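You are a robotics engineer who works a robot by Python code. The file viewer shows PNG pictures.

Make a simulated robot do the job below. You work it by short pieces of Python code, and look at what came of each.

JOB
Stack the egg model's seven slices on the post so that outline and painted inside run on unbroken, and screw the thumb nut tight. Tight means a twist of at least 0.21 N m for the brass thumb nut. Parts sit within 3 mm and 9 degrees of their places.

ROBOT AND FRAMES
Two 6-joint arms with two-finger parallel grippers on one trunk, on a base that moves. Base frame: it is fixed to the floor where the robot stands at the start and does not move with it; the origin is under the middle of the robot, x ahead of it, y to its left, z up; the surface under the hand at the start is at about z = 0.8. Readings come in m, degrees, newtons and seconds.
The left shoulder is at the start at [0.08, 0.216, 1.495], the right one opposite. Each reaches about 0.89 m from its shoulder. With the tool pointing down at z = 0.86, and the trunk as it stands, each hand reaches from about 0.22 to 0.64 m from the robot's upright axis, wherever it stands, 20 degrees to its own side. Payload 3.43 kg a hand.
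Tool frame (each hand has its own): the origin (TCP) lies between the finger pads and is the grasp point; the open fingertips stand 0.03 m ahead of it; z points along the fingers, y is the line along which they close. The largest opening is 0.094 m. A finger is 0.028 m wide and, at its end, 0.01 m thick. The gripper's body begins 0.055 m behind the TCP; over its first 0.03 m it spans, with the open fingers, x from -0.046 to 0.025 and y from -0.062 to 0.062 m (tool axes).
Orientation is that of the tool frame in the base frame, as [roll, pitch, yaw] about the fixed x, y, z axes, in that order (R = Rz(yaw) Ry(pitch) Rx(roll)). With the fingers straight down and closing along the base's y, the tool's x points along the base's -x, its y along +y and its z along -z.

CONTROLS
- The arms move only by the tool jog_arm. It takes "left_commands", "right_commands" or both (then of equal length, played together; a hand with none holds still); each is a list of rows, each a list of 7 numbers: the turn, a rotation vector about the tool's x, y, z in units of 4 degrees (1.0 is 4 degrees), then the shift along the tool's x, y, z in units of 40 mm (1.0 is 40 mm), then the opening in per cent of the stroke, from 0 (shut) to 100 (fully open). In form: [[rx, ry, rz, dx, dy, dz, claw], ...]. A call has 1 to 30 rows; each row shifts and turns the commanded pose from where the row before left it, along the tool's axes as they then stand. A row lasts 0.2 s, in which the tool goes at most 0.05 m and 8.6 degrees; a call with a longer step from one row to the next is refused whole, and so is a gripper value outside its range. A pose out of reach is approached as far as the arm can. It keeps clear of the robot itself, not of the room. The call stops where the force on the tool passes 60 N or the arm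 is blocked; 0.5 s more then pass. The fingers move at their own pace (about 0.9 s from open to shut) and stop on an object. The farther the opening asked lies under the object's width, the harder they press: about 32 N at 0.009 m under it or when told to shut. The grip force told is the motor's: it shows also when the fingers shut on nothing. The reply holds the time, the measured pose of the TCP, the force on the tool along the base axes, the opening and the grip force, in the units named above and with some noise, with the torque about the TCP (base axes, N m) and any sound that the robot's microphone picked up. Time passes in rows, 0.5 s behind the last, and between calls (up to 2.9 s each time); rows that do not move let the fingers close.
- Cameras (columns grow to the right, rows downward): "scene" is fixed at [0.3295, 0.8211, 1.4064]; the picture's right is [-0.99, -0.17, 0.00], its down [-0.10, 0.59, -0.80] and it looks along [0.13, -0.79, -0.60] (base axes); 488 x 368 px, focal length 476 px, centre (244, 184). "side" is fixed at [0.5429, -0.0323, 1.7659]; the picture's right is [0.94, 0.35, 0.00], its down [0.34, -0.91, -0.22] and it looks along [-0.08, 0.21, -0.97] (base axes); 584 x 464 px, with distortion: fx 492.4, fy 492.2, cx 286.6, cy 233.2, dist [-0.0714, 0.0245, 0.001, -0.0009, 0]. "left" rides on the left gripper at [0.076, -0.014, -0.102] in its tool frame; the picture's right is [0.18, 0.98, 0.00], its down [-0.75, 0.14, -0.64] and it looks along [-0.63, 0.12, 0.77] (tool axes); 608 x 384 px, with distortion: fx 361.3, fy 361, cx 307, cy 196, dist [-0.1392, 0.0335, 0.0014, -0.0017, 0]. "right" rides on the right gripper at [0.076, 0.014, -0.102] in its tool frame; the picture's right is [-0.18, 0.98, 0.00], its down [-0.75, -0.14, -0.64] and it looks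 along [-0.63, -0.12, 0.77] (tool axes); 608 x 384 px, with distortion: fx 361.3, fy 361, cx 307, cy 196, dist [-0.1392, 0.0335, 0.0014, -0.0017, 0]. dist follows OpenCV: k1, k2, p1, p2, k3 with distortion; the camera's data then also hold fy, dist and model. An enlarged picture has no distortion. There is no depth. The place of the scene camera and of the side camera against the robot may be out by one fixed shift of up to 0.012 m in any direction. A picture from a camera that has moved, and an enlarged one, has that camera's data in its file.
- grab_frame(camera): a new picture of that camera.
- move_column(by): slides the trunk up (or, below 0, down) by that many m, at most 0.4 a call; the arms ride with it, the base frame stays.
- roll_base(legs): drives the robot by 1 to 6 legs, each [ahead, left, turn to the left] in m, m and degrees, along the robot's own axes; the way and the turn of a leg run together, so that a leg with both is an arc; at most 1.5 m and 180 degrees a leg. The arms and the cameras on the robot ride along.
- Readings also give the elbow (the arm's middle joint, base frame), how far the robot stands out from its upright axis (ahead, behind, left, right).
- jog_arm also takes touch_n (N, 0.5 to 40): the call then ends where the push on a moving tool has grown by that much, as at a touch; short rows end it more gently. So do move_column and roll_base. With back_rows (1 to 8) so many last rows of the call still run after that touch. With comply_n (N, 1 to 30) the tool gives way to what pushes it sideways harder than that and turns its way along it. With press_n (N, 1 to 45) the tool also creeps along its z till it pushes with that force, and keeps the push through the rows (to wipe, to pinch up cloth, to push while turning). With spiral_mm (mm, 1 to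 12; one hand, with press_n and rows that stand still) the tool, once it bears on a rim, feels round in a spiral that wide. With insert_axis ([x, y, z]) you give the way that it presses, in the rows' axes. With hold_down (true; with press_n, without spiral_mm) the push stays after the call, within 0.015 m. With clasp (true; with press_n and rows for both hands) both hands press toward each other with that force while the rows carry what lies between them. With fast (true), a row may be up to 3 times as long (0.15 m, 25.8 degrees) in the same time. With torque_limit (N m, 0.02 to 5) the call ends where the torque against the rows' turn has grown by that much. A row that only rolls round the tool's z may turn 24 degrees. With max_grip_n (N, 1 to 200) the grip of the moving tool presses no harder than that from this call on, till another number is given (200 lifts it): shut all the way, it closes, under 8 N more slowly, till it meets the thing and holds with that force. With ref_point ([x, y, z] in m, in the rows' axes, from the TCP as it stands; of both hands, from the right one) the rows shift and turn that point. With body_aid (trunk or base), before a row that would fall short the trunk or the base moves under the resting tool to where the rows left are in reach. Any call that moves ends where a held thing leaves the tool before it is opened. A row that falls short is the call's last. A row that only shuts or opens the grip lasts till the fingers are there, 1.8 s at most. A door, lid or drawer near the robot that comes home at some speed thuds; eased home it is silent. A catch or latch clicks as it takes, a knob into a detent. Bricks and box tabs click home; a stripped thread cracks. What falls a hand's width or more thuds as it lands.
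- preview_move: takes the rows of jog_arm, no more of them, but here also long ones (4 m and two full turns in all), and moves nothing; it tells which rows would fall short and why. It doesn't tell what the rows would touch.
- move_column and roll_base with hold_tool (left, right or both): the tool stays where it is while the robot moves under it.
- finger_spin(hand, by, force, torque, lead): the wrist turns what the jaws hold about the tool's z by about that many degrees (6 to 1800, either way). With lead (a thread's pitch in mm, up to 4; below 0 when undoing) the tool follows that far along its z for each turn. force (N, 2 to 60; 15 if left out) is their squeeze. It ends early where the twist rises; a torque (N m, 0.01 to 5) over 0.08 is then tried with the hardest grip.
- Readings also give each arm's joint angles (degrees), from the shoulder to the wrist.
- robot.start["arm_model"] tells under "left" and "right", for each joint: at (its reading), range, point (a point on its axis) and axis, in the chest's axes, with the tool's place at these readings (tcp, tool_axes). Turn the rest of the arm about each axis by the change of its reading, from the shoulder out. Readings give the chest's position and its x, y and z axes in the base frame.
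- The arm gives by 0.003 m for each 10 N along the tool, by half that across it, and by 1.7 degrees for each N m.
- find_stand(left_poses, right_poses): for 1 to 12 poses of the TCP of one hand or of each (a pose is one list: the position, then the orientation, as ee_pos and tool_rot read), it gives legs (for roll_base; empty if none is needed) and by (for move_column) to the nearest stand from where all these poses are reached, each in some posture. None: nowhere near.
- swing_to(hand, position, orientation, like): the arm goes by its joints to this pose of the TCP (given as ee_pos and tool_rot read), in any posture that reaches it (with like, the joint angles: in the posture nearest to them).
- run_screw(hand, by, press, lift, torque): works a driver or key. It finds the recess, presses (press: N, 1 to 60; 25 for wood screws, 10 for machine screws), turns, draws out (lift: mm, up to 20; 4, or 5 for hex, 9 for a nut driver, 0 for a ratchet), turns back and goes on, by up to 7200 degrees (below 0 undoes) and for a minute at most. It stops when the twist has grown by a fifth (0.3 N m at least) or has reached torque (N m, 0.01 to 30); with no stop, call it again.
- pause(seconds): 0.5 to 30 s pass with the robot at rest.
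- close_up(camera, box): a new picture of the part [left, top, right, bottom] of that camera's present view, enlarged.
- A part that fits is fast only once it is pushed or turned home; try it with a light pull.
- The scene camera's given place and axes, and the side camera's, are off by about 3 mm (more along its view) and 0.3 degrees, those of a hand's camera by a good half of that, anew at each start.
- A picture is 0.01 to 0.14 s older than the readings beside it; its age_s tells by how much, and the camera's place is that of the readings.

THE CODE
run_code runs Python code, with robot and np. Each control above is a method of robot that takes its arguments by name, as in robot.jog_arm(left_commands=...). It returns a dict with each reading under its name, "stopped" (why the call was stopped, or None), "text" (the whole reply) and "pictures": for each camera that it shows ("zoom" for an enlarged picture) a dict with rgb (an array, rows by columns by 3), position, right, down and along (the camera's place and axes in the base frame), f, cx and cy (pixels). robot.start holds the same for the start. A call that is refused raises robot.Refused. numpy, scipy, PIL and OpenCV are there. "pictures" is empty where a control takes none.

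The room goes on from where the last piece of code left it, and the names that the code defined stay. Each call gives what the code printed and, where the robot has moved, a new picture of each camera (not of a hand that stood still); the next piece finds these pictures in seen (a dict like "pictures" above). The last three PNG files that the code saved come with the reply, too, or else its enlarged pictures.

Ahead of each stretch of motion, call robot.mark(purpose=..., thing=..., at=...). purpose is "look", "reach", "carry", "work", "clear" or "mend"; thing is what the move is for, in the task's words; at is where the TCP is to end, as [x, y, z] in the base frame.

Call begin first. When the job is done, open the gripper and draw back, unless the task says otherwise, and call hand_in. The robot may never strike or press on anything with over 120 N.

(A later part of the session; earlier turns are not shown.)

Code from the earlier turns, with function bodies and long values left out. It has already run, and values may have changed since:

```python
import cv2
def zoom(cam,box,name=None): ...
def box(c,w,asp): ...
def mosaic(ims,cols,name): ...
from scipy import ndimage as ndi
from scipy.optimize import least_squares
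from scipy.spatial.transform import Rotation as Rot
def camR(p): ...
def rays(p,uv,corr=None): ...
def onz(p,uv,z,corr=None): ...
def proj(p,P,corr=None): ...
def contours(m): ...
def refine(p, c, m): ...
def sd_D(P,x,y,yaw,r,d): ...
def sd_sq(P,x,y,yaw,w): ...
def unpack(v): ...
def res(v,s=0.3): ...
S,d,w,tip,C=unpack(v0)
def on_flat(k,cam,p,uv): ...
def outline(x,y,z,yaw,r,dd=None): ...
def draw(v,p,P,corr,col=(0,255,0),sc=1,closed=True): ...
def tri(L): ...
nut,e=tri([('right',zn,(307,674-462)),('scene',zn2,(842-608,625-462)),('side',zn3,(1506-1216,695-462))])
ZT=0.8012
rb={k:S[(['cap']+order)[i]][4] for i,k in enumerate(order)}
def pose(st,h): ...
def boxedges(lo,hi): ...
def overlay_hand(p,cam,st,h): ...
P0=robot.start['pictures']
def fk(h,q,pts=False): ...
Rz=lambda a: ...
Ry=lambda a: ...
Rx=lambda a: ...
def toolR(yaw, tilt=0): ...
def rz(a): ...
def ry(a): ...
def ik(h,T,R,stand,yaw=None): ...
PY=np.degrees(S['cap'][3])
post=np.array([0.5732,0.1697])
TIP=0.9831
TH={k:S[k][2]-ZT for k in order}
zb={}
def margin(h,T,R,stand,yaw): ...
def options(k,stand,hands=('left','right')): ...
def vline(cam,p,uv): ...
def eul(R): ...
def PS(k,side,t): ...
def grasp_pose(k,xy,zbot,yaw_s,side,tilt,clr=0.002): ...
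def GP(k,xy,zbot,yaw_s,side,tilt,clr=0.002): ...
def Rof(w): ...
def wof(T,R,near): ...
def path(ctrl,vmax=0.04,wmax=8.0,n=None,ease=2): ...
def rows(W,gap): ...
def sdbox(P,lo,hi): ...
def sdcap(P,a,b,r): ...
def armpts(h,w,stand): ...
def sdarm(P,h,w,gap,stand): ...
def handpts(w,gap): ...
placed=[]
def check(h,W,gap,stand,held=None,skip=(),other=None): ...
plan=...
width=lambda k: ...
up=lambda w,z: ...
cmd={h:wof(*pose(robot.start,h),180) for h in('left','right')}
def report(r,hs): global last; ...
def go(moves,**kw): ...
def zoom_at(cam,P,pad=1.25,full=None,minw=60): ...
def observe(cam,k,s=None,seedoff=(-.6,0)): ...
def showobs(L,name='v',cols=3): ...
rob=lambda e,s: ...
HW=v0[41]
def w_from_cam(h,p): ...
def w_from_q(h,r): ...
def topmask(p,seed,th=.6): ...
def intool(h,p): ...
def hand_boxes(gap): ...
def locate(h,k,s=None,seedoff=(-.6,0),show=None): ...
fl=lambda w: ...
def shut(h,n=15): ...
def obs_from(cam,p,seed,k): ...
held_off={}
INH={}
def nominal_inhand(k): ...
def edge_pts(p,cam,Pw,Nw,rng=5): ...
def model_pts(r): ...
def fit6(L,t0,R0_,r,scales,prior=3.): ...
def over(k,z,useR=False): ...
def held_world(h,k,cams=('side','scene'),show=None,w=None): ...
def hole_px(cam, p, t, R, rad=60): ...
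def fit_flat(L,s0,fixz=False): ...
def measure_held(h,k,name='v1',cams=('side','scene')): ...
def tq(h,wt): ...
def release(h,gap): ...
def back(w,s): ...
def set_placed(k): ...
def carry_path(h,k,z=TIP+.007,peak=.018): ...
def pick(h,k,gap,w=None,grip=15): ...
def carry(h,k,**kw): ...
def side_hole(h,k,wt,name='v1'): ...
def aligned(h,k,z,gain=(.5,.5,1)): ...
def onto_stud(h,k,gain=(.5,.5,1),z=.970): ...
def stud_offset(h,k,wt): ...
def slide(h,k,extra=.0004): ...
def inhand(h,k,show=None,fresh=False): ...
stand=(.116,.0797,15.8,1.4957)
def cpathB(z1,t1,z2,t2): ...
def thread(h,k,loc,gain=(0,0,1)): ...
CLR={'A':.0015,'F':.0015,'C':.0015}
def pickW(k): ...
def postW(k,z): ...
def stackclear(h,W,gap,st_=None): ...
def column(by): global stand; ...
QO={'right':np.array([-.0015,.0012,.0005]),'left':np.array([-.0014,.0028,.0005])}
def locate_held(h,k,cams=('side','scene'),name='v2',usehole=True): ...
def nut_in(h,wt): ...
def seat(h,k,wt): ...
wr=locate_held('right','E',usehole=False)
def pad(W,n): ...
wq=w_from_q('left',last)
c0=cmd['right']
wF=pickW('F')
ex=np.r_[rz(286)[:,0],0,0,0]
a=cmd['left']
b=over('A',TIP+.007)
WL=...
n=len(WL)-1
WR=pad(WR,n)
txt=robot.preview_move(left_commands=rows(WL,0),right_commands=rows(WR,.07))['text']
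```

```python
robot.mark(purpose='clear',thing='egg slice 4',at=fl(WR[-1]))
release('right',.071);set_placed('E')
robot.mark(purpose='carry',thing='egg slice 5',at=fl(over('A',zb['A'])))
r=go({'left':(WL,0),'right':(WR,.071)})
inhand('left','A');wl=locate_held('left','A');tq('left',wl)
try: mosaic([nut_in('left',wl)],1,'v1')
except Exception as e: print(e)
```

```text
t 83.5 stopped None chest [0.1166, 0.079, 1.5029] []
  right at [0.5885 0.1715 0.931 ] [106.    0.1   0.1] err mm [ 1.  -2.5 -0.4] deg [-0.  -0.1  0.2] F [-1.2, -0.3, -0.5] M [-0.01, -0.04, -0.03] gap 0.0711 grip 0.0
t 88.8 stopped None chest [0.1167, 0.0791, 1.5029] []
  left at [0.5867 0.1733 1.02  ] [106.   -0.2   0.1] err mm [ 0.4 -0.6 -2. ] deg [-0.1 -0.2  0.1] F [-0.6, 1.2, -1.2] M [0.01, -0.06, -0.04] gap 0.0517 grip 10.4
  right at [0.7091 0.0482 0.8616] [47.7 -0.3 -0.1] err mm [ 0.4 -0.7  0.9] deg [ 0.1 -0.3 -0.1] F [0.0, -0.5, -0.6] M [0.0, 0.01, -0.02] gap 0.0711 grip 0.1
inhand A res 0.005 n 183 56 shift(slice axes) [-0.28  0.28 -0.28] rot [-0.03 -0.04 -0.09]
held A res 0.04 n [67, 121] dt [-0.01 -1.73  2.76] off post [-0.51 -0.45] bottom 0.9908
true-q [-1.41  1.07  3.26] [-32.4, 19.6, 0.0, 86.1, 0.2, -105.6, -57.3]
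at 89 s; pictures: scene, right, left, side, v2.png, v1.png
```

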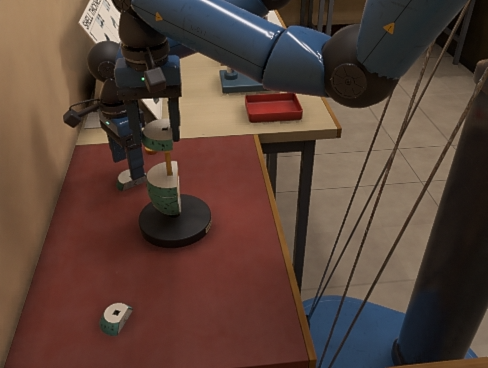

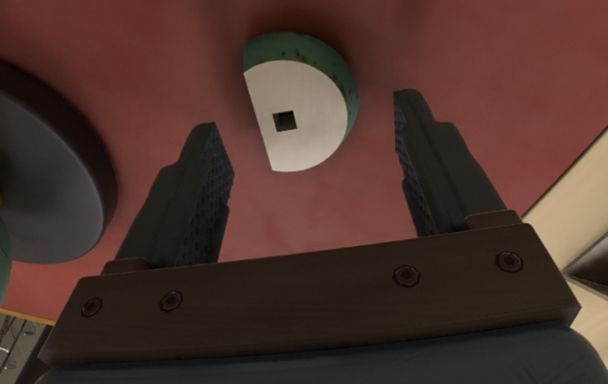

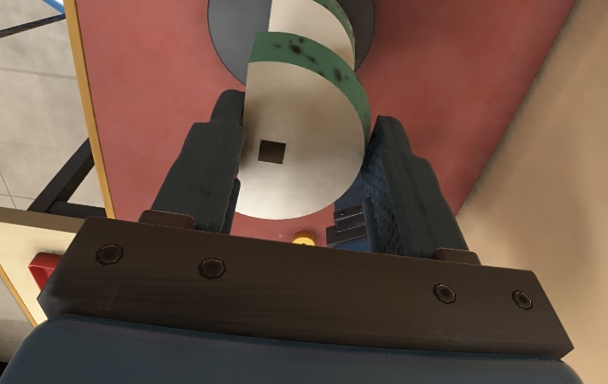

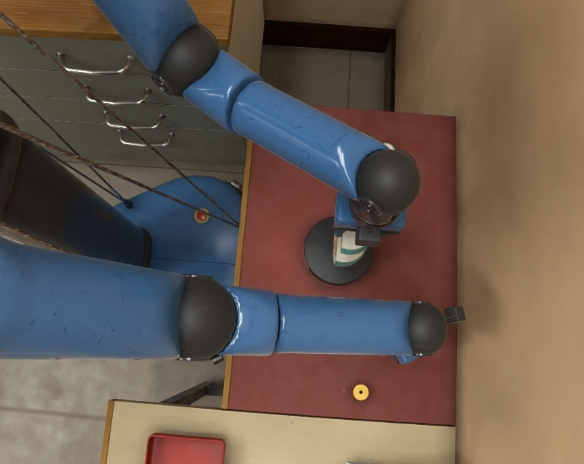

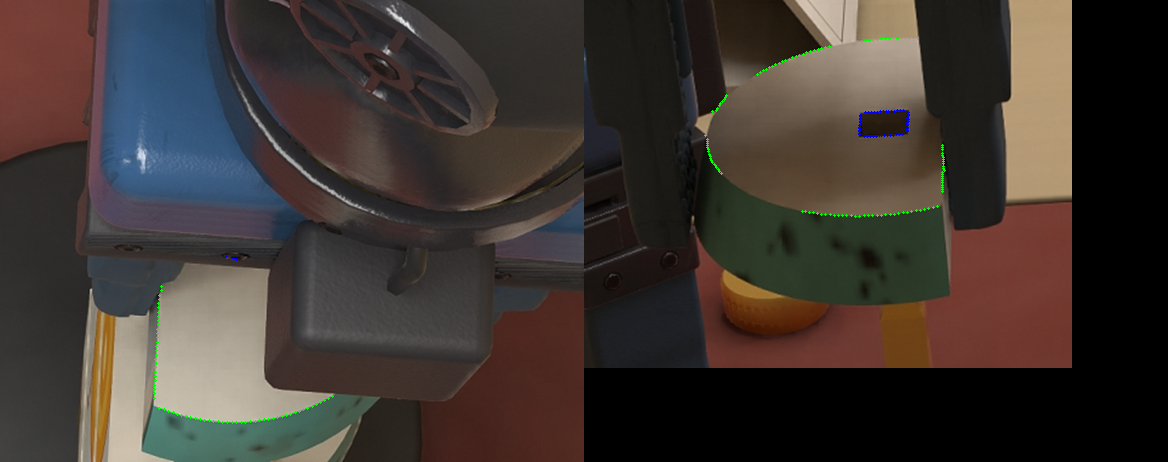

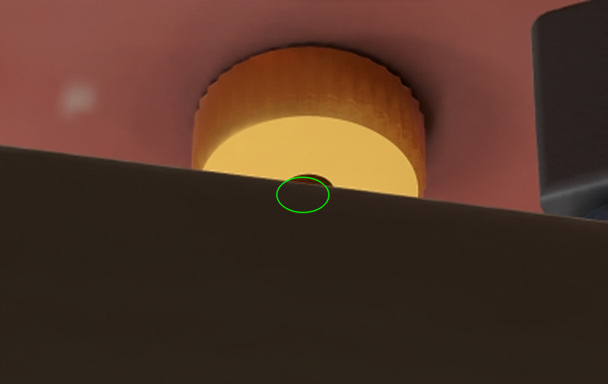

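```python
def seat(h,k,wt,extra=.0013):
    cmd[h]=wt;qoff=wt-w_from_q(h,last);QO[h]=qoff[:3]
    r=slide(h,k,extra);wq=w_from_q(h,last)+qoff;hb=wq[:3]+Rof(wq)@held_off[k];print('slice bottom',hb,zb[k])
    if r['stopped']: cmd[h]=wq
    return abs(hb[2]-zb[k])<.0015
print(seat('left','A',wl))
wl=locate_held('left','A',usehole=False)
a=zoom('scene',[125,145,205,205],'v1')
```

```text
t 92.3 stopped None chest [0.117, 0.079, 1.5029] []
  left at [0.5874 0.1735 0.9472] [106.1  -0.2   0. ] err mm [ 1.  -0.4 -0.6] deg [ 0.1  0.  -0. ] F [2.2, 1.5, -0.2] M [0.02, -0.05, 0.02] gap 0.0517 grip 10.5
slice bottom [0.5728 0.1696 0.9179] 0.9173222155186822
True
held A res 0.041 n [67, 120] dt [ 0.08 -0.15 -0.38] off post [-0.3  -0.24] bottom 0.9175
at 92 s; pictures: scene, left, side, v2.png, v1.png
```

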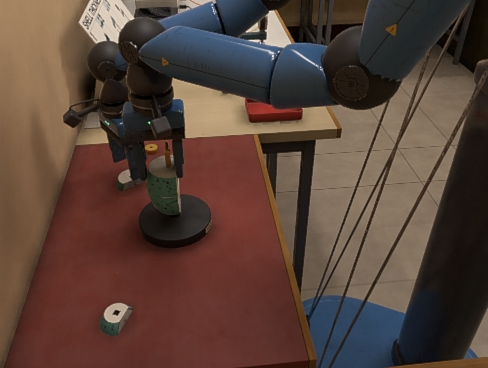

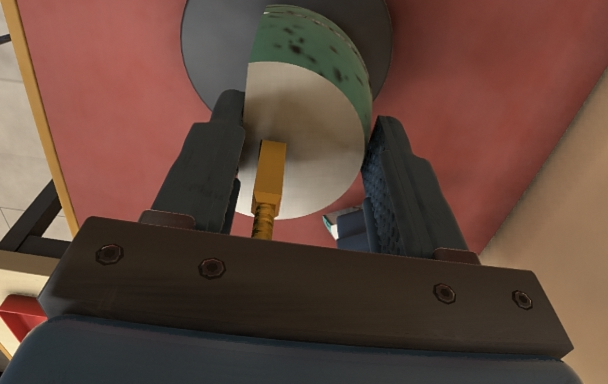

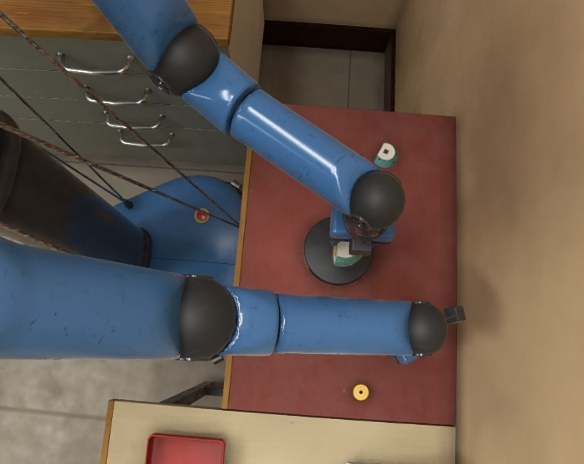

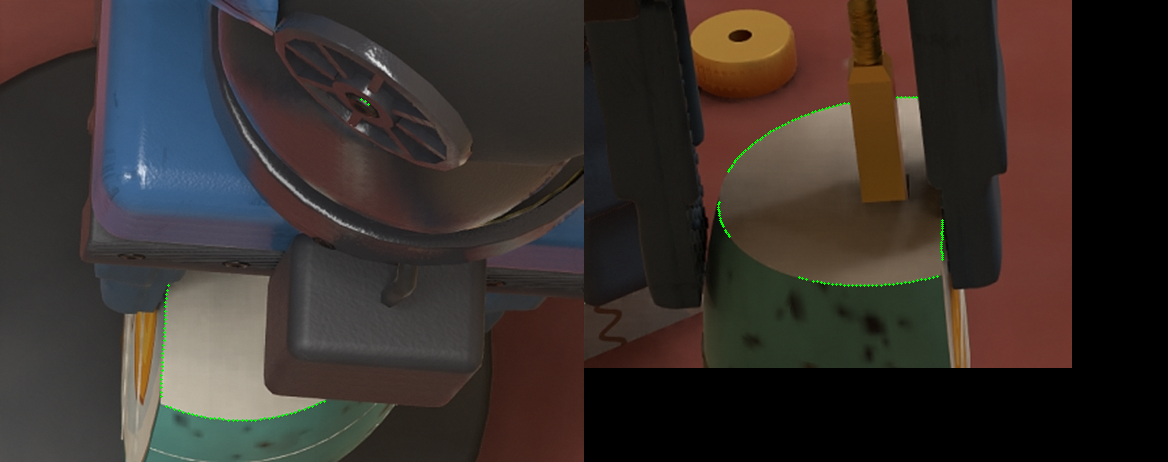

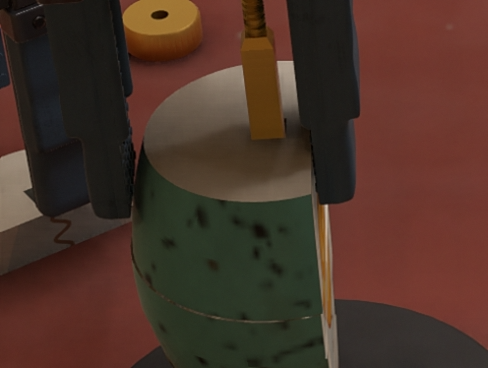

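```python
plan['C']=('left',-1,0,0);CLR['C']=.0012;CLR['F']=.0012
cmd['left']=np.r_[wl[:3],cmd['left'][3:]]
c0=cmd['left'];wC=pickW('C');wF=pickW('F');ex=np.r_[rz(106)[:,0],0,0,0]
WL=path([c0,up(c0,.028)+ex*.008,up(c0,.036)+ex*.06,up(c0,.02)+ex*.13+[.02,0,0,-10,0,0],up(wC,.075),up(wC,.028)],vmax=.033)
placed.append('A');check('left',WL,.068,stand,other=cmd['right']);stackclear('left',WL,.068);check('left',[wC],.068,stand,skip='C');placed.pop()
txt=robot.preview_move(left_commands=rows(np.vstack([WL,wC]),.068),right_commands=rows(pad(np.array([cmd['right'],wF]),len(WL)),.07))['text'];print(txt)
if 'short' not in txt:
    robot.mark(purpose='clear',thing='egg slice 5',at=fl(WL[-1]))
    release('left',.068);set_placed('A')
    robot.mark(purpose='reach',thing='egg slice 7',at=fl(wC))
    r=go({'left':(WL,np.r_[[.068]*6,[.062]*(len(WL)-7)])})
    L=[];wl=locate('left','C',show=L,seedoff=(-.65,0));tq('left',wl);wr=locate('right','F',show=L);tq('right',wr);showobs(L,'v1',2)
```

```text
left 12 rows; min {'joint': 14.1, 'post': 15.5, 'things': 17.5, 'wall': 71.8, 'held': 9000.0, 'other': 49.4} at [ 4  1 12 12  0  0]
 stack [7, 12, 13, 17, 36, 62, 86, 106, 119, 134, 140, 141, 141]
left 0 rows; min {'joint': 7.9, 'post': 177.8, 'things': 130.4, 'wall': 71.8, 'held': 9000.0, 'other': 9000.0} at [0 0 0 0 0 0]
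every row is in reach
t 93.1 stopped None chest [0.116, 0.0794, 1.5045] []
  left at [0.5868 0.1722 0.9453] [106.   -0.2   0. ] err mm [ 0.7 -1.4 -4. ] deg [-0.  0. -0.] F [1.3, -0.1, 0.3] M [0.03, -0.04, -0.03] gap 0.0675 grip 0.0
t 96.0 stopped None chest [0.1163, 0.0799, 1.5045] []
  left at [0.6071 0.3964 0.8586] [82.5  0.1  0. ] err mm [ 1.2  0.2 -1.8] deg [0.3 0.1 0. ] F [0.2, -1.0, 0.1] M [-0.01, 0.01, -0.03] gap 0.0635 grip 0.0
locate left C res 0.035 true-cmd [-0.55 -0.16  1.22] [ 0.16  0.   -0.04] true-reported [-0.32 -0.22  2.11]
true-q [-1.21 -0.4   2.09] [-5.3, 25.0, 0.0, 48.2, 0.0, -73.1, -108.0]
locate right F res 0.018 true-cmd [-1.37  0.17  1.58] [ 0.26 -0.39 -0.15] true-reported [-2.79  1.23 -0.21]
true-q [-1.3   1.54  0.69] [-2.9, 25.5, 0.0, 47.8, -0.3, -73.5, 151.0]
at 96 s; pictures: scene, left, side, v1.png
```

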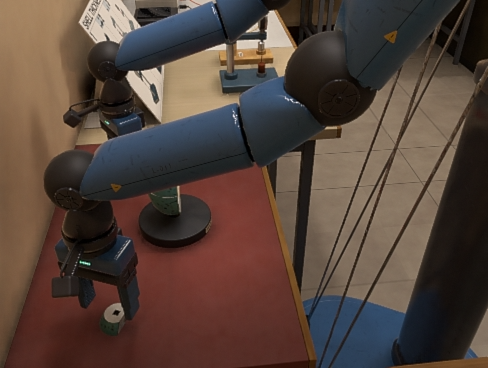

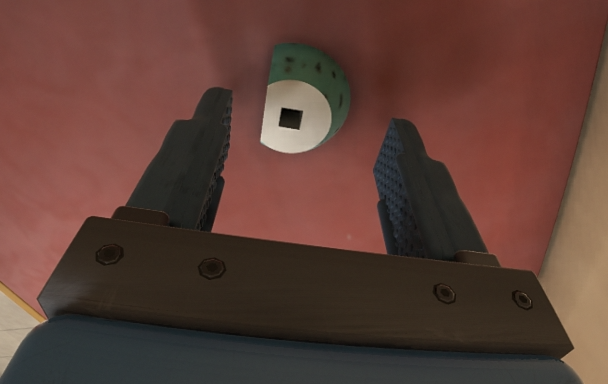

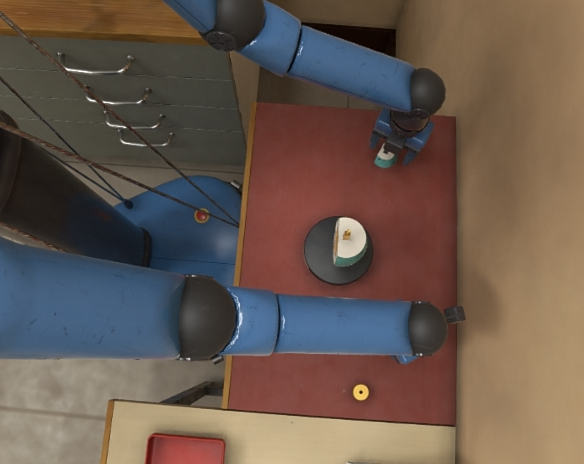

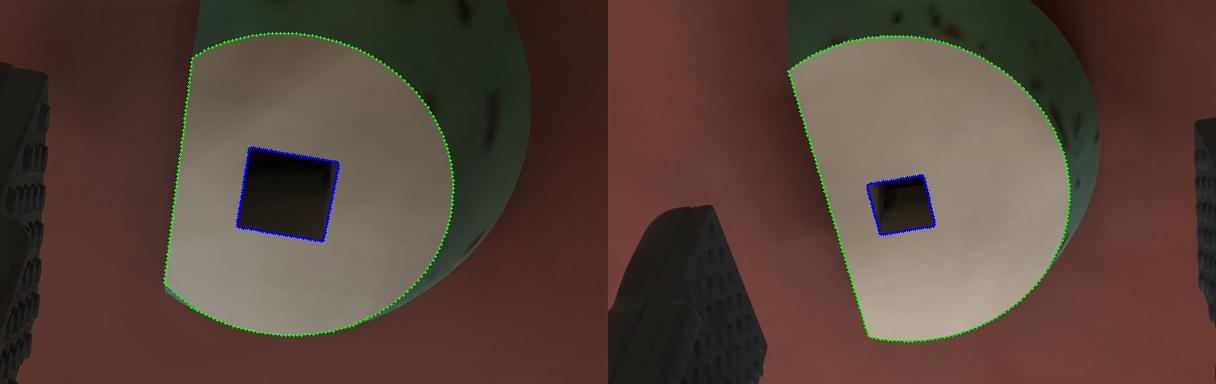

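```python
cmd['left']=wl;cmd['right']=wr;stand=(.1163,.0799,15.8,1.5045)
WL=path([wl,wC],vmax=.02);WR=path([wr,wF],n=len(WL)-1)
robot.mark(purpose='reach',thing='egg slices 6 and 7',at=fl(wF))
r=go({'left':(WL,.062),'right':(WR,.066)},touch_n=6)
wl=locate('left','C',seedoff=(-.65,0));wr=locate('right','F')
if np.linalg.norm((wl-wC)[:3])<.003 and np.linalg.norm((wr-wF)[:3])<.003:
    cmd['left']=np.r_[wl[:3],wC[3:]];cmd['right']=np.r_[wr[:3],wF[3:]]
    r=go({h:(np.array([cmd[h],cmd[h]]),0.) for h in cmd},max_grip_n=12)
    L=[];inhand('left','C',L);inhand('right','F',L);showobs(L,'v1',2)
    if carry('right','F',peak=.014):
        wr=locate_held('right','F',cams=('side',),usehole=False);mosaic([nut_in('right',wr)],1,'v3')
```

```text
t 97.7 stopped None chest [0.1163, 0.0799, 1.5045] []
  left at [0.6073 0.3962 0.8299] [82.  -0.  -0.1] err mm [ 1.4  0.  -2.5] deg [-0.2 -0.  -0.1] F [0.7, -0.3, 1.1] M [0.01, 0.02, 0.03] gap 0.0633 grip 0.0
  right at [0.7107 0.0473 0.8297] [47.4  0.1 -0.1] err mm [ 2.  -1.6 -2.7] deg [-0.2  0.1 -0.1] F [0.5, 0.3, 0.3] M [-0.01, 0.02, -0.04] gap 0.0671 grip 0.0
locate left C res 0.03 true-cmd [-0.94 -0.91  0.58] [-0.33 -0.03 -0.06] true-reported [-1.19  0.03  2.32]
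locate right F res 0.018 true-cmd [-0.08 -0.76 -0.93] [-0.1  -0.   -0.03] true-reported [-2.59  1.16  0.78]
t 100.2 stopped None chest [0.1162, 0.0797, 1.5045] []
  left at [0.6076 0.3957 0.8303] [82.1  0.4  0. ] err mm [ 2.7  0.5 -2.7] deg [-0.1  0.4  0. ] F [-0.1, 0.0, 1.0] M [0.01, -0.03, -0.02] gap 0.0394 grip 9.1
  right at [0.7106 0.047  0.8295] [47.5 -0.  -0.1] err mm [ 2.  -1.1 -2. ] deg [-0.1 -0.  -0.1] F [-2.0, -0.1, 3.4] M [0.01, -0.11, 0.01] gap 0.0467 grip 9.7
inhand C res 0.013 n 131 56 shift(slice axes) [-0.43 -1.2  -0.56] rot [-0.16 -0.67 -0.03]
inhand F res 0.002 n 213 56 shift(slice axes) [-0.07 -0.95  1.11] rot [ 0.03 -0.1  -0.02]
right 14 rows; min {'joint': 4.7, 'post': 9.0, 'things': 65.5, 'wall': 35.6, 'held': 7.0, 'other': 67.1} at [11 14  0  0 14 14]
every row is in reach
t 103.8 stopped None chest [0.1159, 0.0797, 1.5045] []
  right at [0.5877 0.1712 1.0187] [106.    0.1  -0.1] err mm [ 3.1 -0.8 -1.5] deg [-0.1  0.1 -0.1] F [-0.4, -0.1, -1.5] M [-0.01, -0.01, -0.01] gap 0.0467 grip 9.5
inhand F res 0.001 n 183 56 shift(slice axes) [-0.1  -0.96  1.09] rot [ 0.01 -0.16 -0.04]
held F res 0.006 n [21] dt [ 0.05 -1.15  0.42] off post [ 1.77 -0.64] bottom 0.9916
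at 104 s; pictures: scene, right, left, side, v1.png, v2.png, v3.png
```

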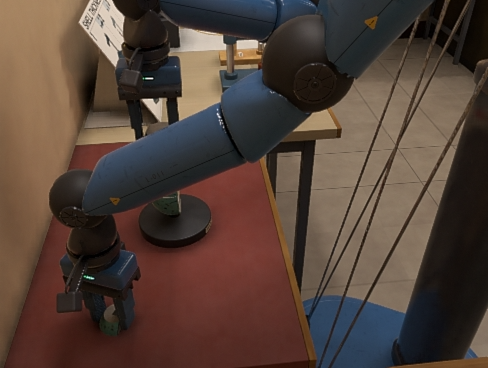

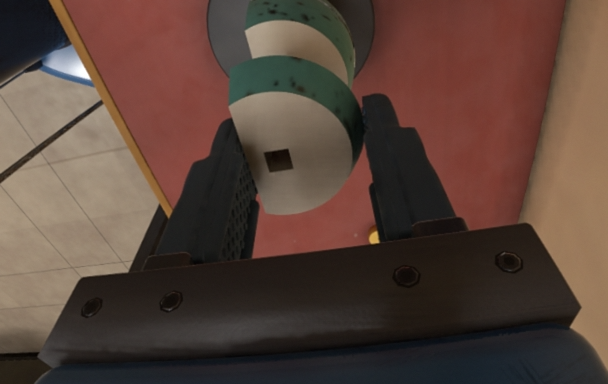

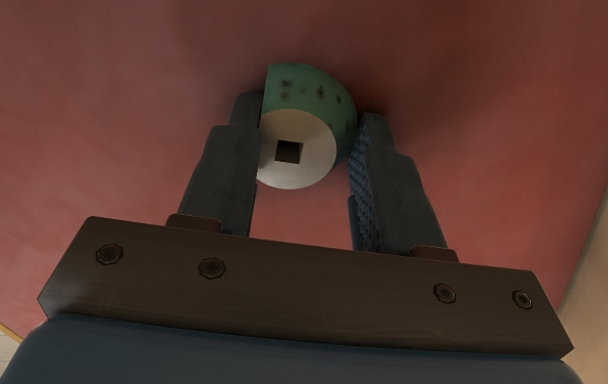

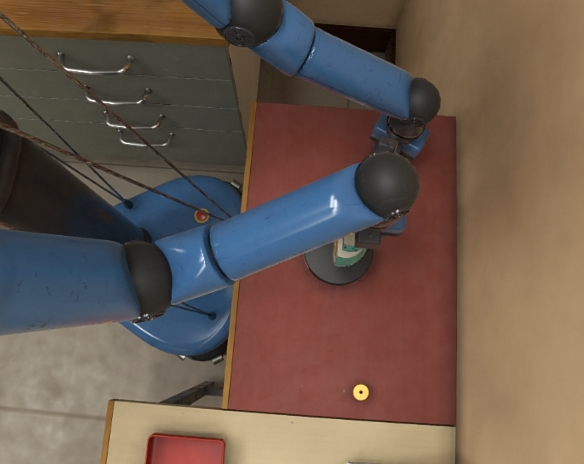

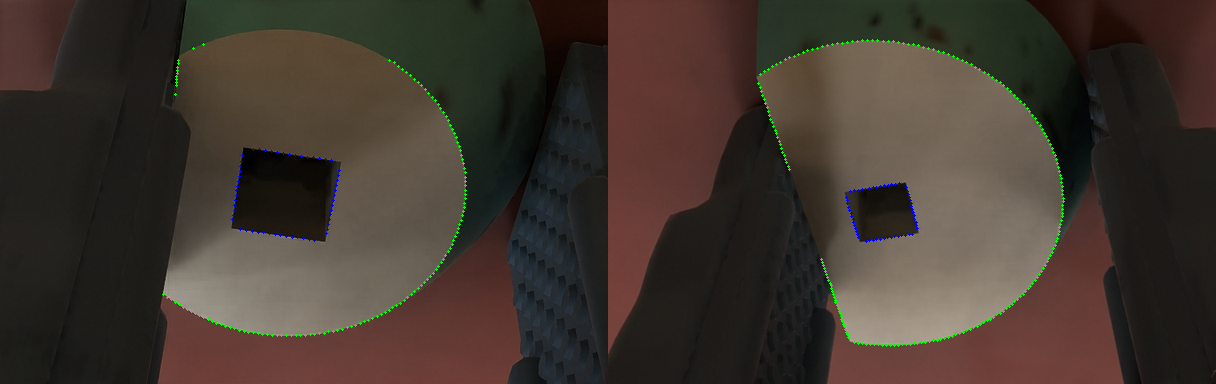

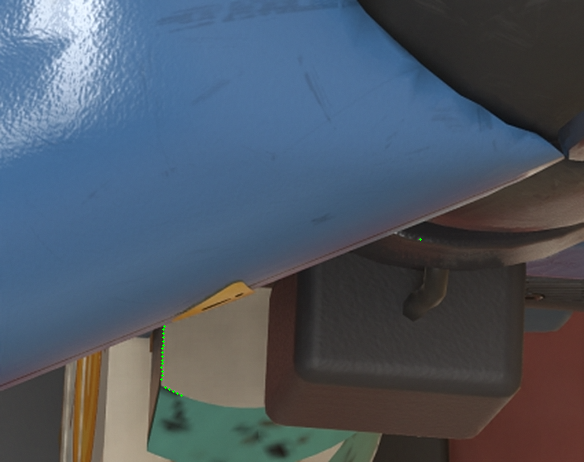

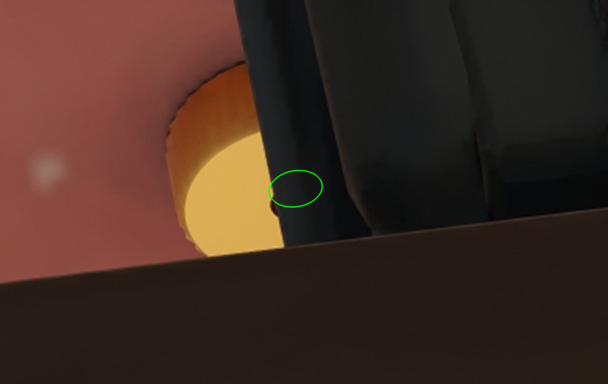

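```python
def edge_pts(p,cam,Pw,Nw,rng=5):
    im=cv2.GaussianBlur(p['rgb'].astype(np.float32),(0,0),.9)
    u=proj(p,Pw,C[cam]);n=proj(p,Pw+Nw*1e-4,C[cam])-u;n/=np.linalg.norm(n,axis=1)[:,None]
    ts=np.arange(-rng,rng+.01,.25);Q=u[None]+ts[:,None,None]*n[None]-.5
    g=im@np.array([.35,.5,.15],np.float32)
    prof=ndi.map_coordinates(g,[Q[...,1],Q[...,0]],order=3,mode='nearest');dd=-np.gradient(prof,axis=0)*4;kk=dd.argmax(0)
    ok=(dd.max(0)>3.5)&(kk>1)&(kk<len(ts)-2)&(u[:,0]>4)&(u[:,1]>4)&(u[:,0]<g.shape[1]-4)&(u[:,1]<g.shape[0]-4)
    return (u+n*ts[kk][:,None])[ok]
wr=locate_held('right','F',cams=('side',),usehole=False)
L=[];w2=locate('right','A',seedoff=(-.2,-.75),show=L);tq('right',w2);print('by stack',((w2[:3]+Rof(w2)@held_off['F'])-np.r_[post,0])*1000)
wq=w_from_q('right',last);wq[:3]+=QO['right'];print('by joints',((wq[:3]+Rof(wq)@held_off['F'])-np.r_[post,0])*1000)
showobs(L,'v1',1);mosaic([nut_in('right',wr),nut_in('right',w2),nut_in('right',wq)],3,'v3')
```

```text
held F res 0.003 n [44] dt [ 0.1  -0.88 -0.74] off post [ 1.81 -0.37] bottom 0.9904
locate right A res 0.0 true-cmd [  36.31  -14.89 -186.74] [49.38 -0.12 -0.11] true-reported [  33.32  -13.53 -185.88]
true-q [  33.26  -13.79 -186.88] [-23.7, 13.7, 0.0, 94.5, 0.0, -108.0, 113.6]
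by stack [ 42.0836 -22.6748 803.3146]
by joints [  1.7184   0.5089 991.1483]
at 104 s; pictures: v2.png, v1.png, v3.png
```

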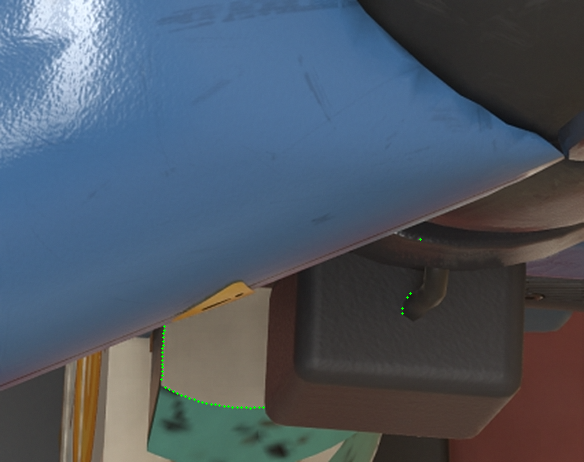

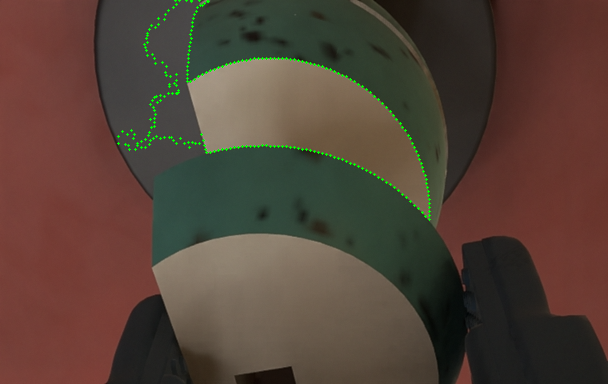

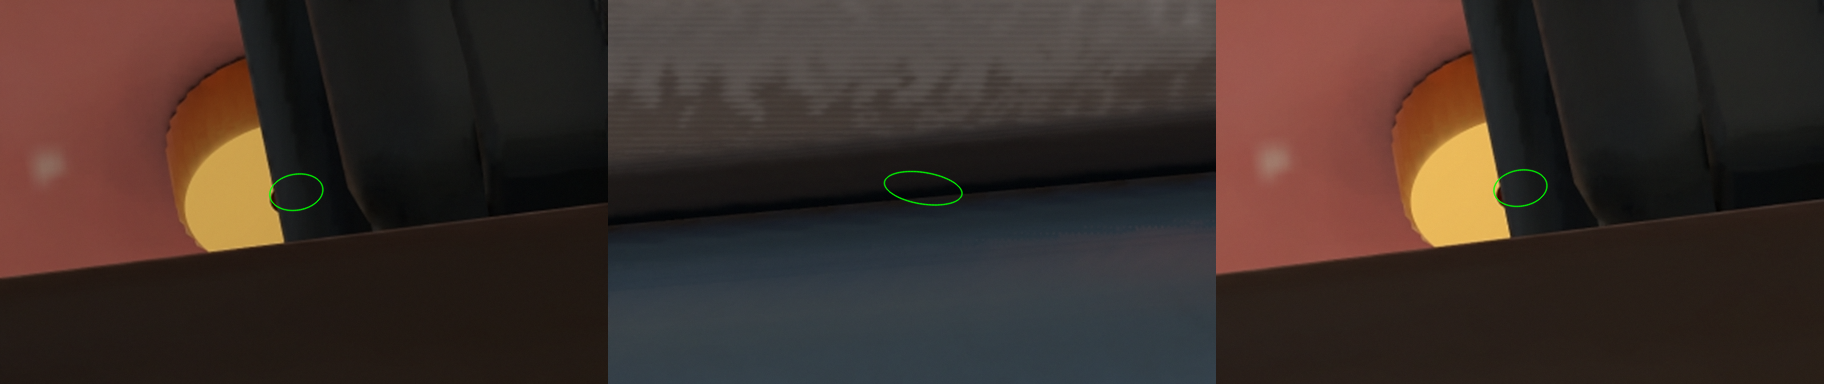

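```python
wr[:3]+=[0,-.0001,-.0004]
print(seat('right','F',wr))
wr=locate_held('right','F',cams=('side',),usehole=False);inhand('right','F')
a=zoom('right',[180,0,420,152],'v1')
```

```text
t 107.0 stopped stopped in row 12 (right hand): the force on the tool changed by as much as was asked; the commanded pose now lies on the row's line, as far along as the tool got chest [0.116, 0.0798, 1.5045] []
  right at [0.5859 0.1706 0.9649] [105.9   0.3  -0.4] err mm [ 1.4 -1.3  1.1] deg [ 0.   0.2 -0.2] F [0.1, -0.4, 0.8] M [-0.08, 0.01, 0.02] gap 0.0466 grip 9.1
slice bottom [0.5727 0.1698 0.9349] 0.9349209163636977
True
held F res 0.003 n [38] dt [ 0.87  0.93 -1.59] off post [0.36 1.03] bottom 0.9333
inhand F res 0.002 n 198 3 shift(slice axes) [-0.11 -0.96  1.03] rot [ 0.22 -0.23  0.01]
at 107 s; pictures: scene, right, side, v2.png, v1.png
```

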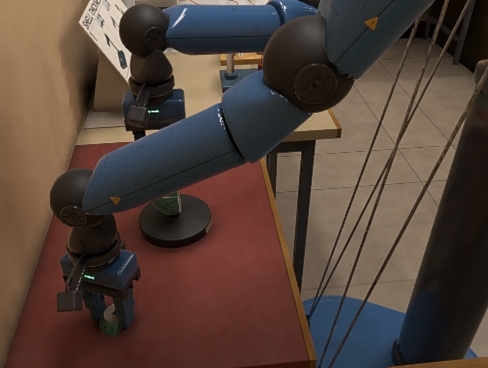

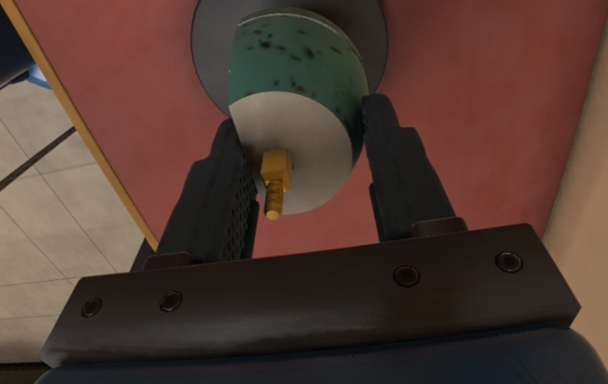

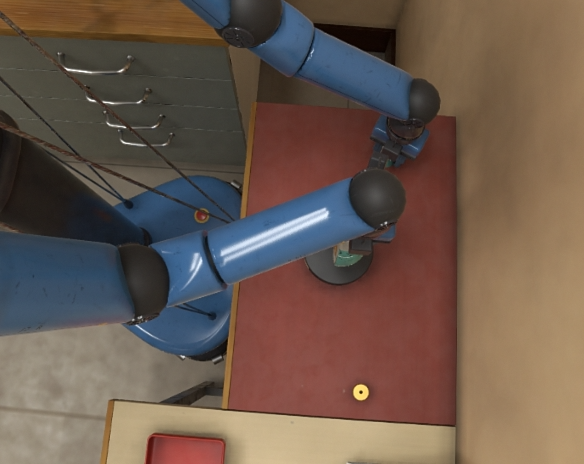

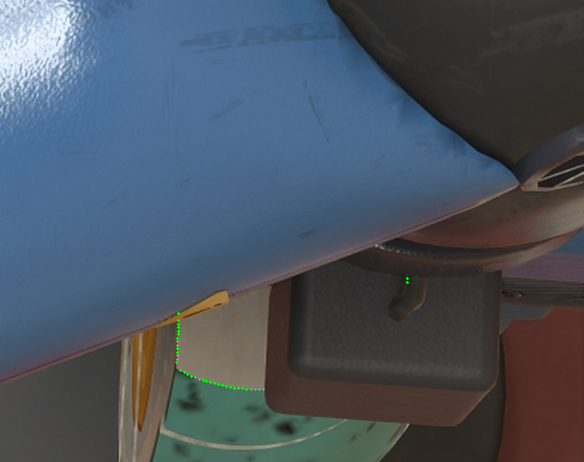

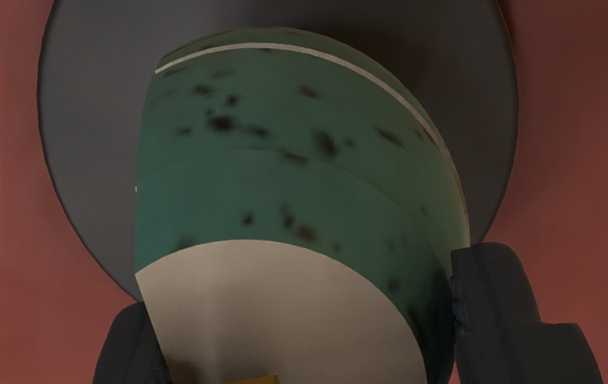

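```python
c0=cmd['right'];ex=np.r_[rz(286)[:,0],0,0,0]
ZTt=ZT+.0004;NT=nut[2]-ZTt
wN=np.r_[nut[:2],ZTt+.003+.03,215,0,0]
cR=[c0,up(c0,.025)+ex*.008,up(c0,.032)+ex*.06,up(c0,.02)+ex*.12+[.02,0,0,20,0,0],up(wN,.085)+[0,0,0,-15,0,0],up(wN,.025)]
WR=path(cR,vmax=.033)
WL=carry_path('left','C',peak=.014);n=max(len(WL),len(WR))-1
a=cmd['left'];b=over('C',TIP+.007)
WL=path([a,up(a,.07),a+(b-a)*[.15,.15,1,.55,.55,.55]+[0,0,.008,0,0,0],a+(b-a)*[.8,.8,1,.95,.95,.95]+[0,0,.015,0,0,0],up(b,.011),b],n=n,ease=3);WR=pad(WR,n)
placed.append('F');check('right',WR,.063,stand,other=WL,skip='C');check('left',WL,.04,stand,other=WR,held='C');stackclear('right',WR,.063);check('right',[wN],.055,stand,skip='C');placed.pop()
txt=robot.preview_move(left_commands=rows(WL,0),right_commands=rows(WR,.063))['text'];print(txt)
if 'short' not in txt:
    robot.mark(purpose='clear',thing='egg slice 6',at=fl(WR[-1]))
    release('right',.063);set_placed('F')
    robot.mark(purpose='carry',thing='egg slice 7',at=fl(over('C',zb['C'])))
    r=go({'left':(WL,0),'right':(WR,np.r_[[.063]*7,[.055]*(n-7)])})
    inhand('left','C');wl=locate_held('left','C');tq('left',wl)
```

```text
right 18 rows; min {'joint': 10.8, 'post': 15.4, 'things': 114.2, 'wall': 122.8, 'held': 9000.0, 'other': 60.5} at [ 3  1  0 18  0  0]
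left 18 rows; min {'joint': 6.0, 'post': 9.9, 'things': 129.8, 'wall': 73.0, 'held': 7.0, 'other': 60.6} at [13 18  0  0 18  0]
 stack [7, 10, 10, 21, 51, 68, 80, 89, 98, 106, 113, 121, 130, 140, 152, 161, 165, 164, 163]
right 0 rows; min {'joint': 18.4, 'post': 200.1, 'things': 147.2, 'wall': 122.8, 'held': 9000.0, 'other': 9000.0} at [0 0 0 0 0 0]
every row is in reach
t 107.8 stopped None chest [0.116, 0.0799, 1.5045] []
  right at [0.5861 0.171  0.9647] [105.9  -0.1  -0.3] err mm [ 2.2 -0.9 -0.4] deg [-0.1 -0.4  0.1] F [0.8, -0.5, -0.8] M [0.01, 0.02, -0.04] gap 0.0633 grip 0.1
t 111.9 stopped None chest [0.1164, 0.0798, 1.5045] []
  left at [0.5833 0.169  1.0175] [105.7   0.1   0.1] err mm [ 2.1 -1.7 -4.4] deg [-0.4  0.1  0.1] F [0.5, -0.5, 0.4] M [0.01, 0.02, 0.0] gap 0.0376 grip 9.2
  right at [ 0.6999 -0.0668  0.8612] [214.9   0.1   0.2] err mm [-0.4  0.6  1.6] deg [-0.1  0.1  0.2] F [0.4, 0.2, -0.9] M [0.0, -0.06, -0.02] gap 0.0546 grip 0.0
inhand C res 0.02 n 116 28 shift(slice axes) [-2.59 -1.15 -1.68] rot [-0.16 -5.13  0.63]
Traceback (most recent call last):
  File "code56", line 16, in <module>
    inhand('left','C');wl=locate_held('left','C');tq('left',wl)
    ~~~~~~^^^^^^^^^^^^
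  File "code34", line 13, in inhand
    showobs([o],'bad',1);raise RuntimeError('in-hand fit doubtful')
                         ^^^^^^^^^^^^^^^^^^^^^^^^^^^^^^^^^^^^^^^^^^
RuntimeError: in-hand fit doubtful
at 112 s; pictures: scene, right, left, side, bad.png
```

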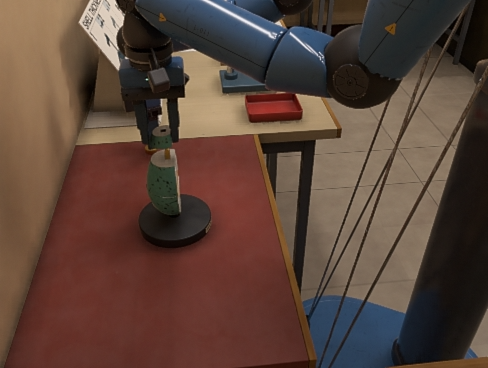

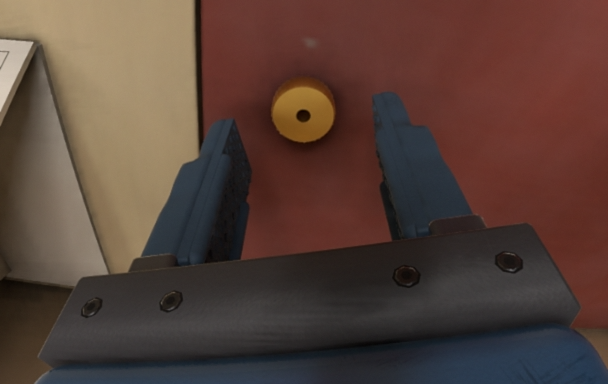

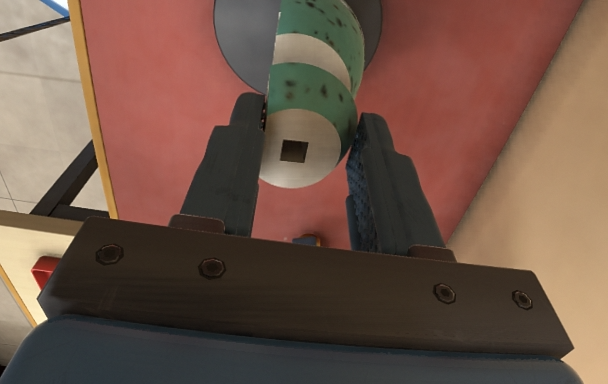

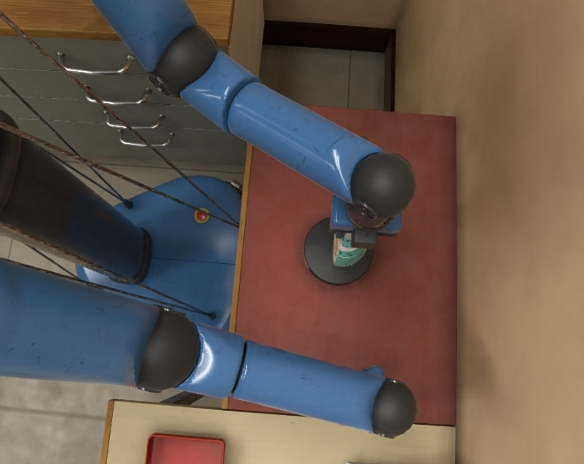

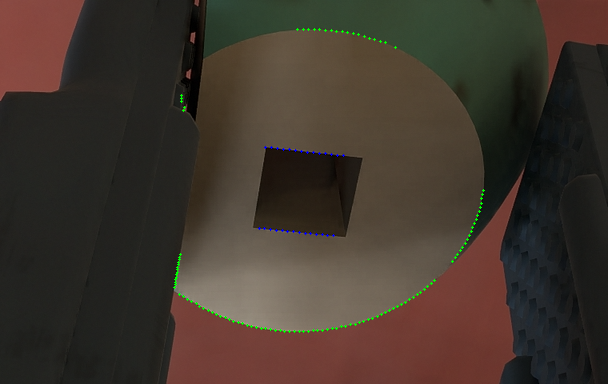

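```python
h='left';k='C';t0,R0_=nominal_inhand(k);rr=S[k][4];Po,No,Pi,Ni=model_pts(rr)
p=intool(h,zoom_at(h,Po@R0_.T+t0,1.25,full=intool(h,P0[h])))
cor=np.array([(265.5,147.5),(362.5,157.5),(346,236.5),(253,228)])
sq=np.array([[HW,HW,0],[HW,-HW,0],[-HW,HW,0],[-HW,-HW,0]]);u=proj(p,sq@R0_.T+t0,C[h]);u+=cor.mean(0)-u.mean(0);sq=sq[[np.argmin(np.linalg.norm(u-c_,axis=1)) for c_ in cor]]
R=R0_@ry(-8);t=t0+least_squares(lambda v:(proj(p,sq@R.T+t0+v,C[h])-cor).ravel(),np.zeros(3),x_scale=.001).x
for rng,sc,pr in((14,(1,.3),5),(6,(.2,.1),5),(3,(.06,),5),(3,(.04,),5)):
    o=dict(cam=h,k=k,p=p,o=edge_pts(p,h,Po@R.T+t,No@R.T,rng),i=edge_pts(p,h,Pi@R.T+t,Ni@R.T,rng))
    t,R,e=fit6([o],t,R,rr,sc,pr);print(e,((t-t0)@R0_*1000).round(2),np.degrees(Rot.from_matrix(R0_.T@R).as_rotvec()))
INH[k]=(t,R);held_off[k]=t-R[:,2]*TH[k];showobs([o],'v1',1)
wl=locate_held('left','C');tq('left',wl)
print('bottom edges in tool',t+R@[d,0,-TH[k]+.0004],t+R@[-rb[k],0,-TH[k]+.0004])
a=zoom('scene',[128,112,200,166],'v3')
```

```text
0.02530532860575216 [-2.67 -0.98 -1.95] [ 0.0991 -5.3938  0.3651]
0.02347216854080679 [-2.67 -0.99 -1.93] [ 0.0587 -5.3535  0.3604]
0.02267871557667323 [-2.66 -1.   -1.93] [ 0.0512 -5.3152  0.3329]
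0.021217776238107763 [-2.66 -1.   -1.93] [ 0.0467 -5.2977  0.3137]
held C res 0.042 n [30, 168] dt [ 0.93 -1.   -1.08] off post [ 1.05 -0.82] bottom 0.987
true-q [-0.48  0.07  2.17] [-33.1, 19.1, 0.0, 86.3, -0.1, -105.6, -56.9]
bottom edges in tool [ 0.0009 -0.0191  0.0315] [0.0011 0.021  0.0353]
at 112 s; pictures: v1.png, v2.png, v3.png
```

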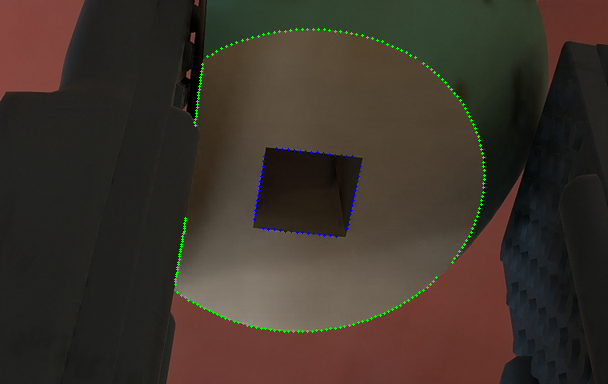

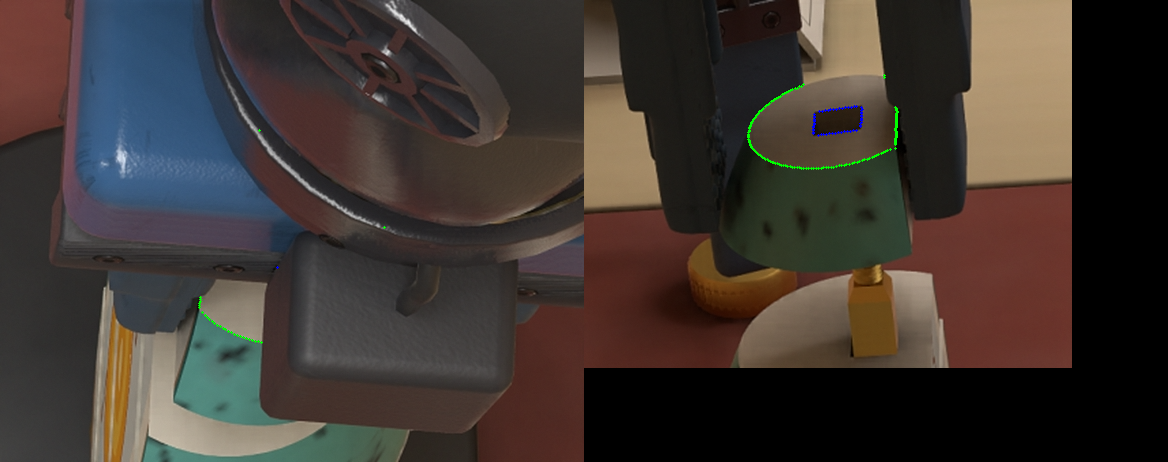

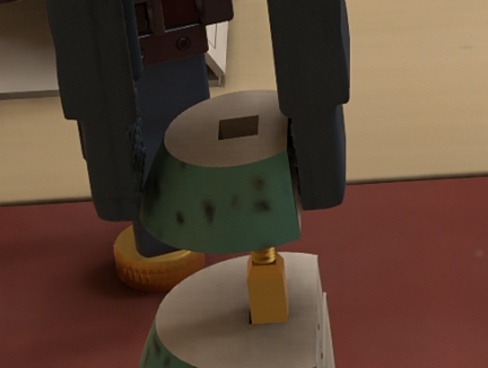

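```python
cmd['left']=wl;QO['left']=(wl-w_from_q('left',last))[:3]
W=np.array([wl]+[aligned('left','C',z_,(g,g,g)) for z_,g in((.9855,0),(.981,.05),(.977,.35),(.9735,.7),(.9705,1))])
r=go({'left':(W,0)},touch_n=4)
def inhandC():
    h='left';k='C';t,R=INH[k];p=intool(h,zoom_at(h,Po@R0_.T+t0,1.4,full=intool(h,P0[h])))
    for rng,sc,pr in((16,(1,.3),2),(8,(.2,.1),5),(3,(.06,),5)):
        o=dict(cam=h,k=k,p=p,o=edge_pts(p,h,Po@R.T+t,No@R.T,rng),i=edge_pts(p,h,Pi@R.T+t,Ni@R.T,rng));t,R,e=fit6([o],t,R,rr,sc,pr)
    print(e,len(o['i']),((t-t0)@R0_*1000).round(2),np.degrees(Rot.from_matrix(R0_.T@R).as_rotvec()))
    INH[k]=(t,R);held_off[k]=t-R[:,2]*TH[k];showobs([o],'v1',1)
inhandC();wl=locate_held('left','C');tq('left',wl)
print('slice rot in world',np.degrees(Rot.from_matrix(rz(PY).T@Rof(wl)@INH['C'][1]).as_rotvec()))
e,v=stud_offset('left','C',wl);mosaic([v],1,'v3')
```

```text
t 113.2 stopped None chest [0.116, 0.0798, 1.5045] []
  left at [0.5786 0.1703 1.002 ] [105.6   0.1  -5.3] err mm [ 1.2  0.5 -2.1] deg [-0.1  0.  -0. ] F [0.2, 0.3, 0.3] M [0.0, 0.02, 0.03] gap 0.0376 grip 9.5
0.02301109008470188 56 [-2.67 -0.99 -1.96] [ 0.0867 -5.3514  0.3914]
held C res 0.045 n [24, 168] dt [-1.1   0.12 -1.25] off post [-0.01  0.95] bottom 0.9703
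true-q [-1.58  0.18  0.93] [-34.4, 15.6, 0.0, 88.5, -3.1, -99.7, -56.3]
slice rot in world [ 0.0449 -0.0019  0.0539]
stud says true-est [ 0.24 -0.99  0.  ] area 400 hole bottom off post [ 0.2265 -0.0339]
at 113 s; pictures: scene, left, side, v1.png, v2.png, v3.png
```

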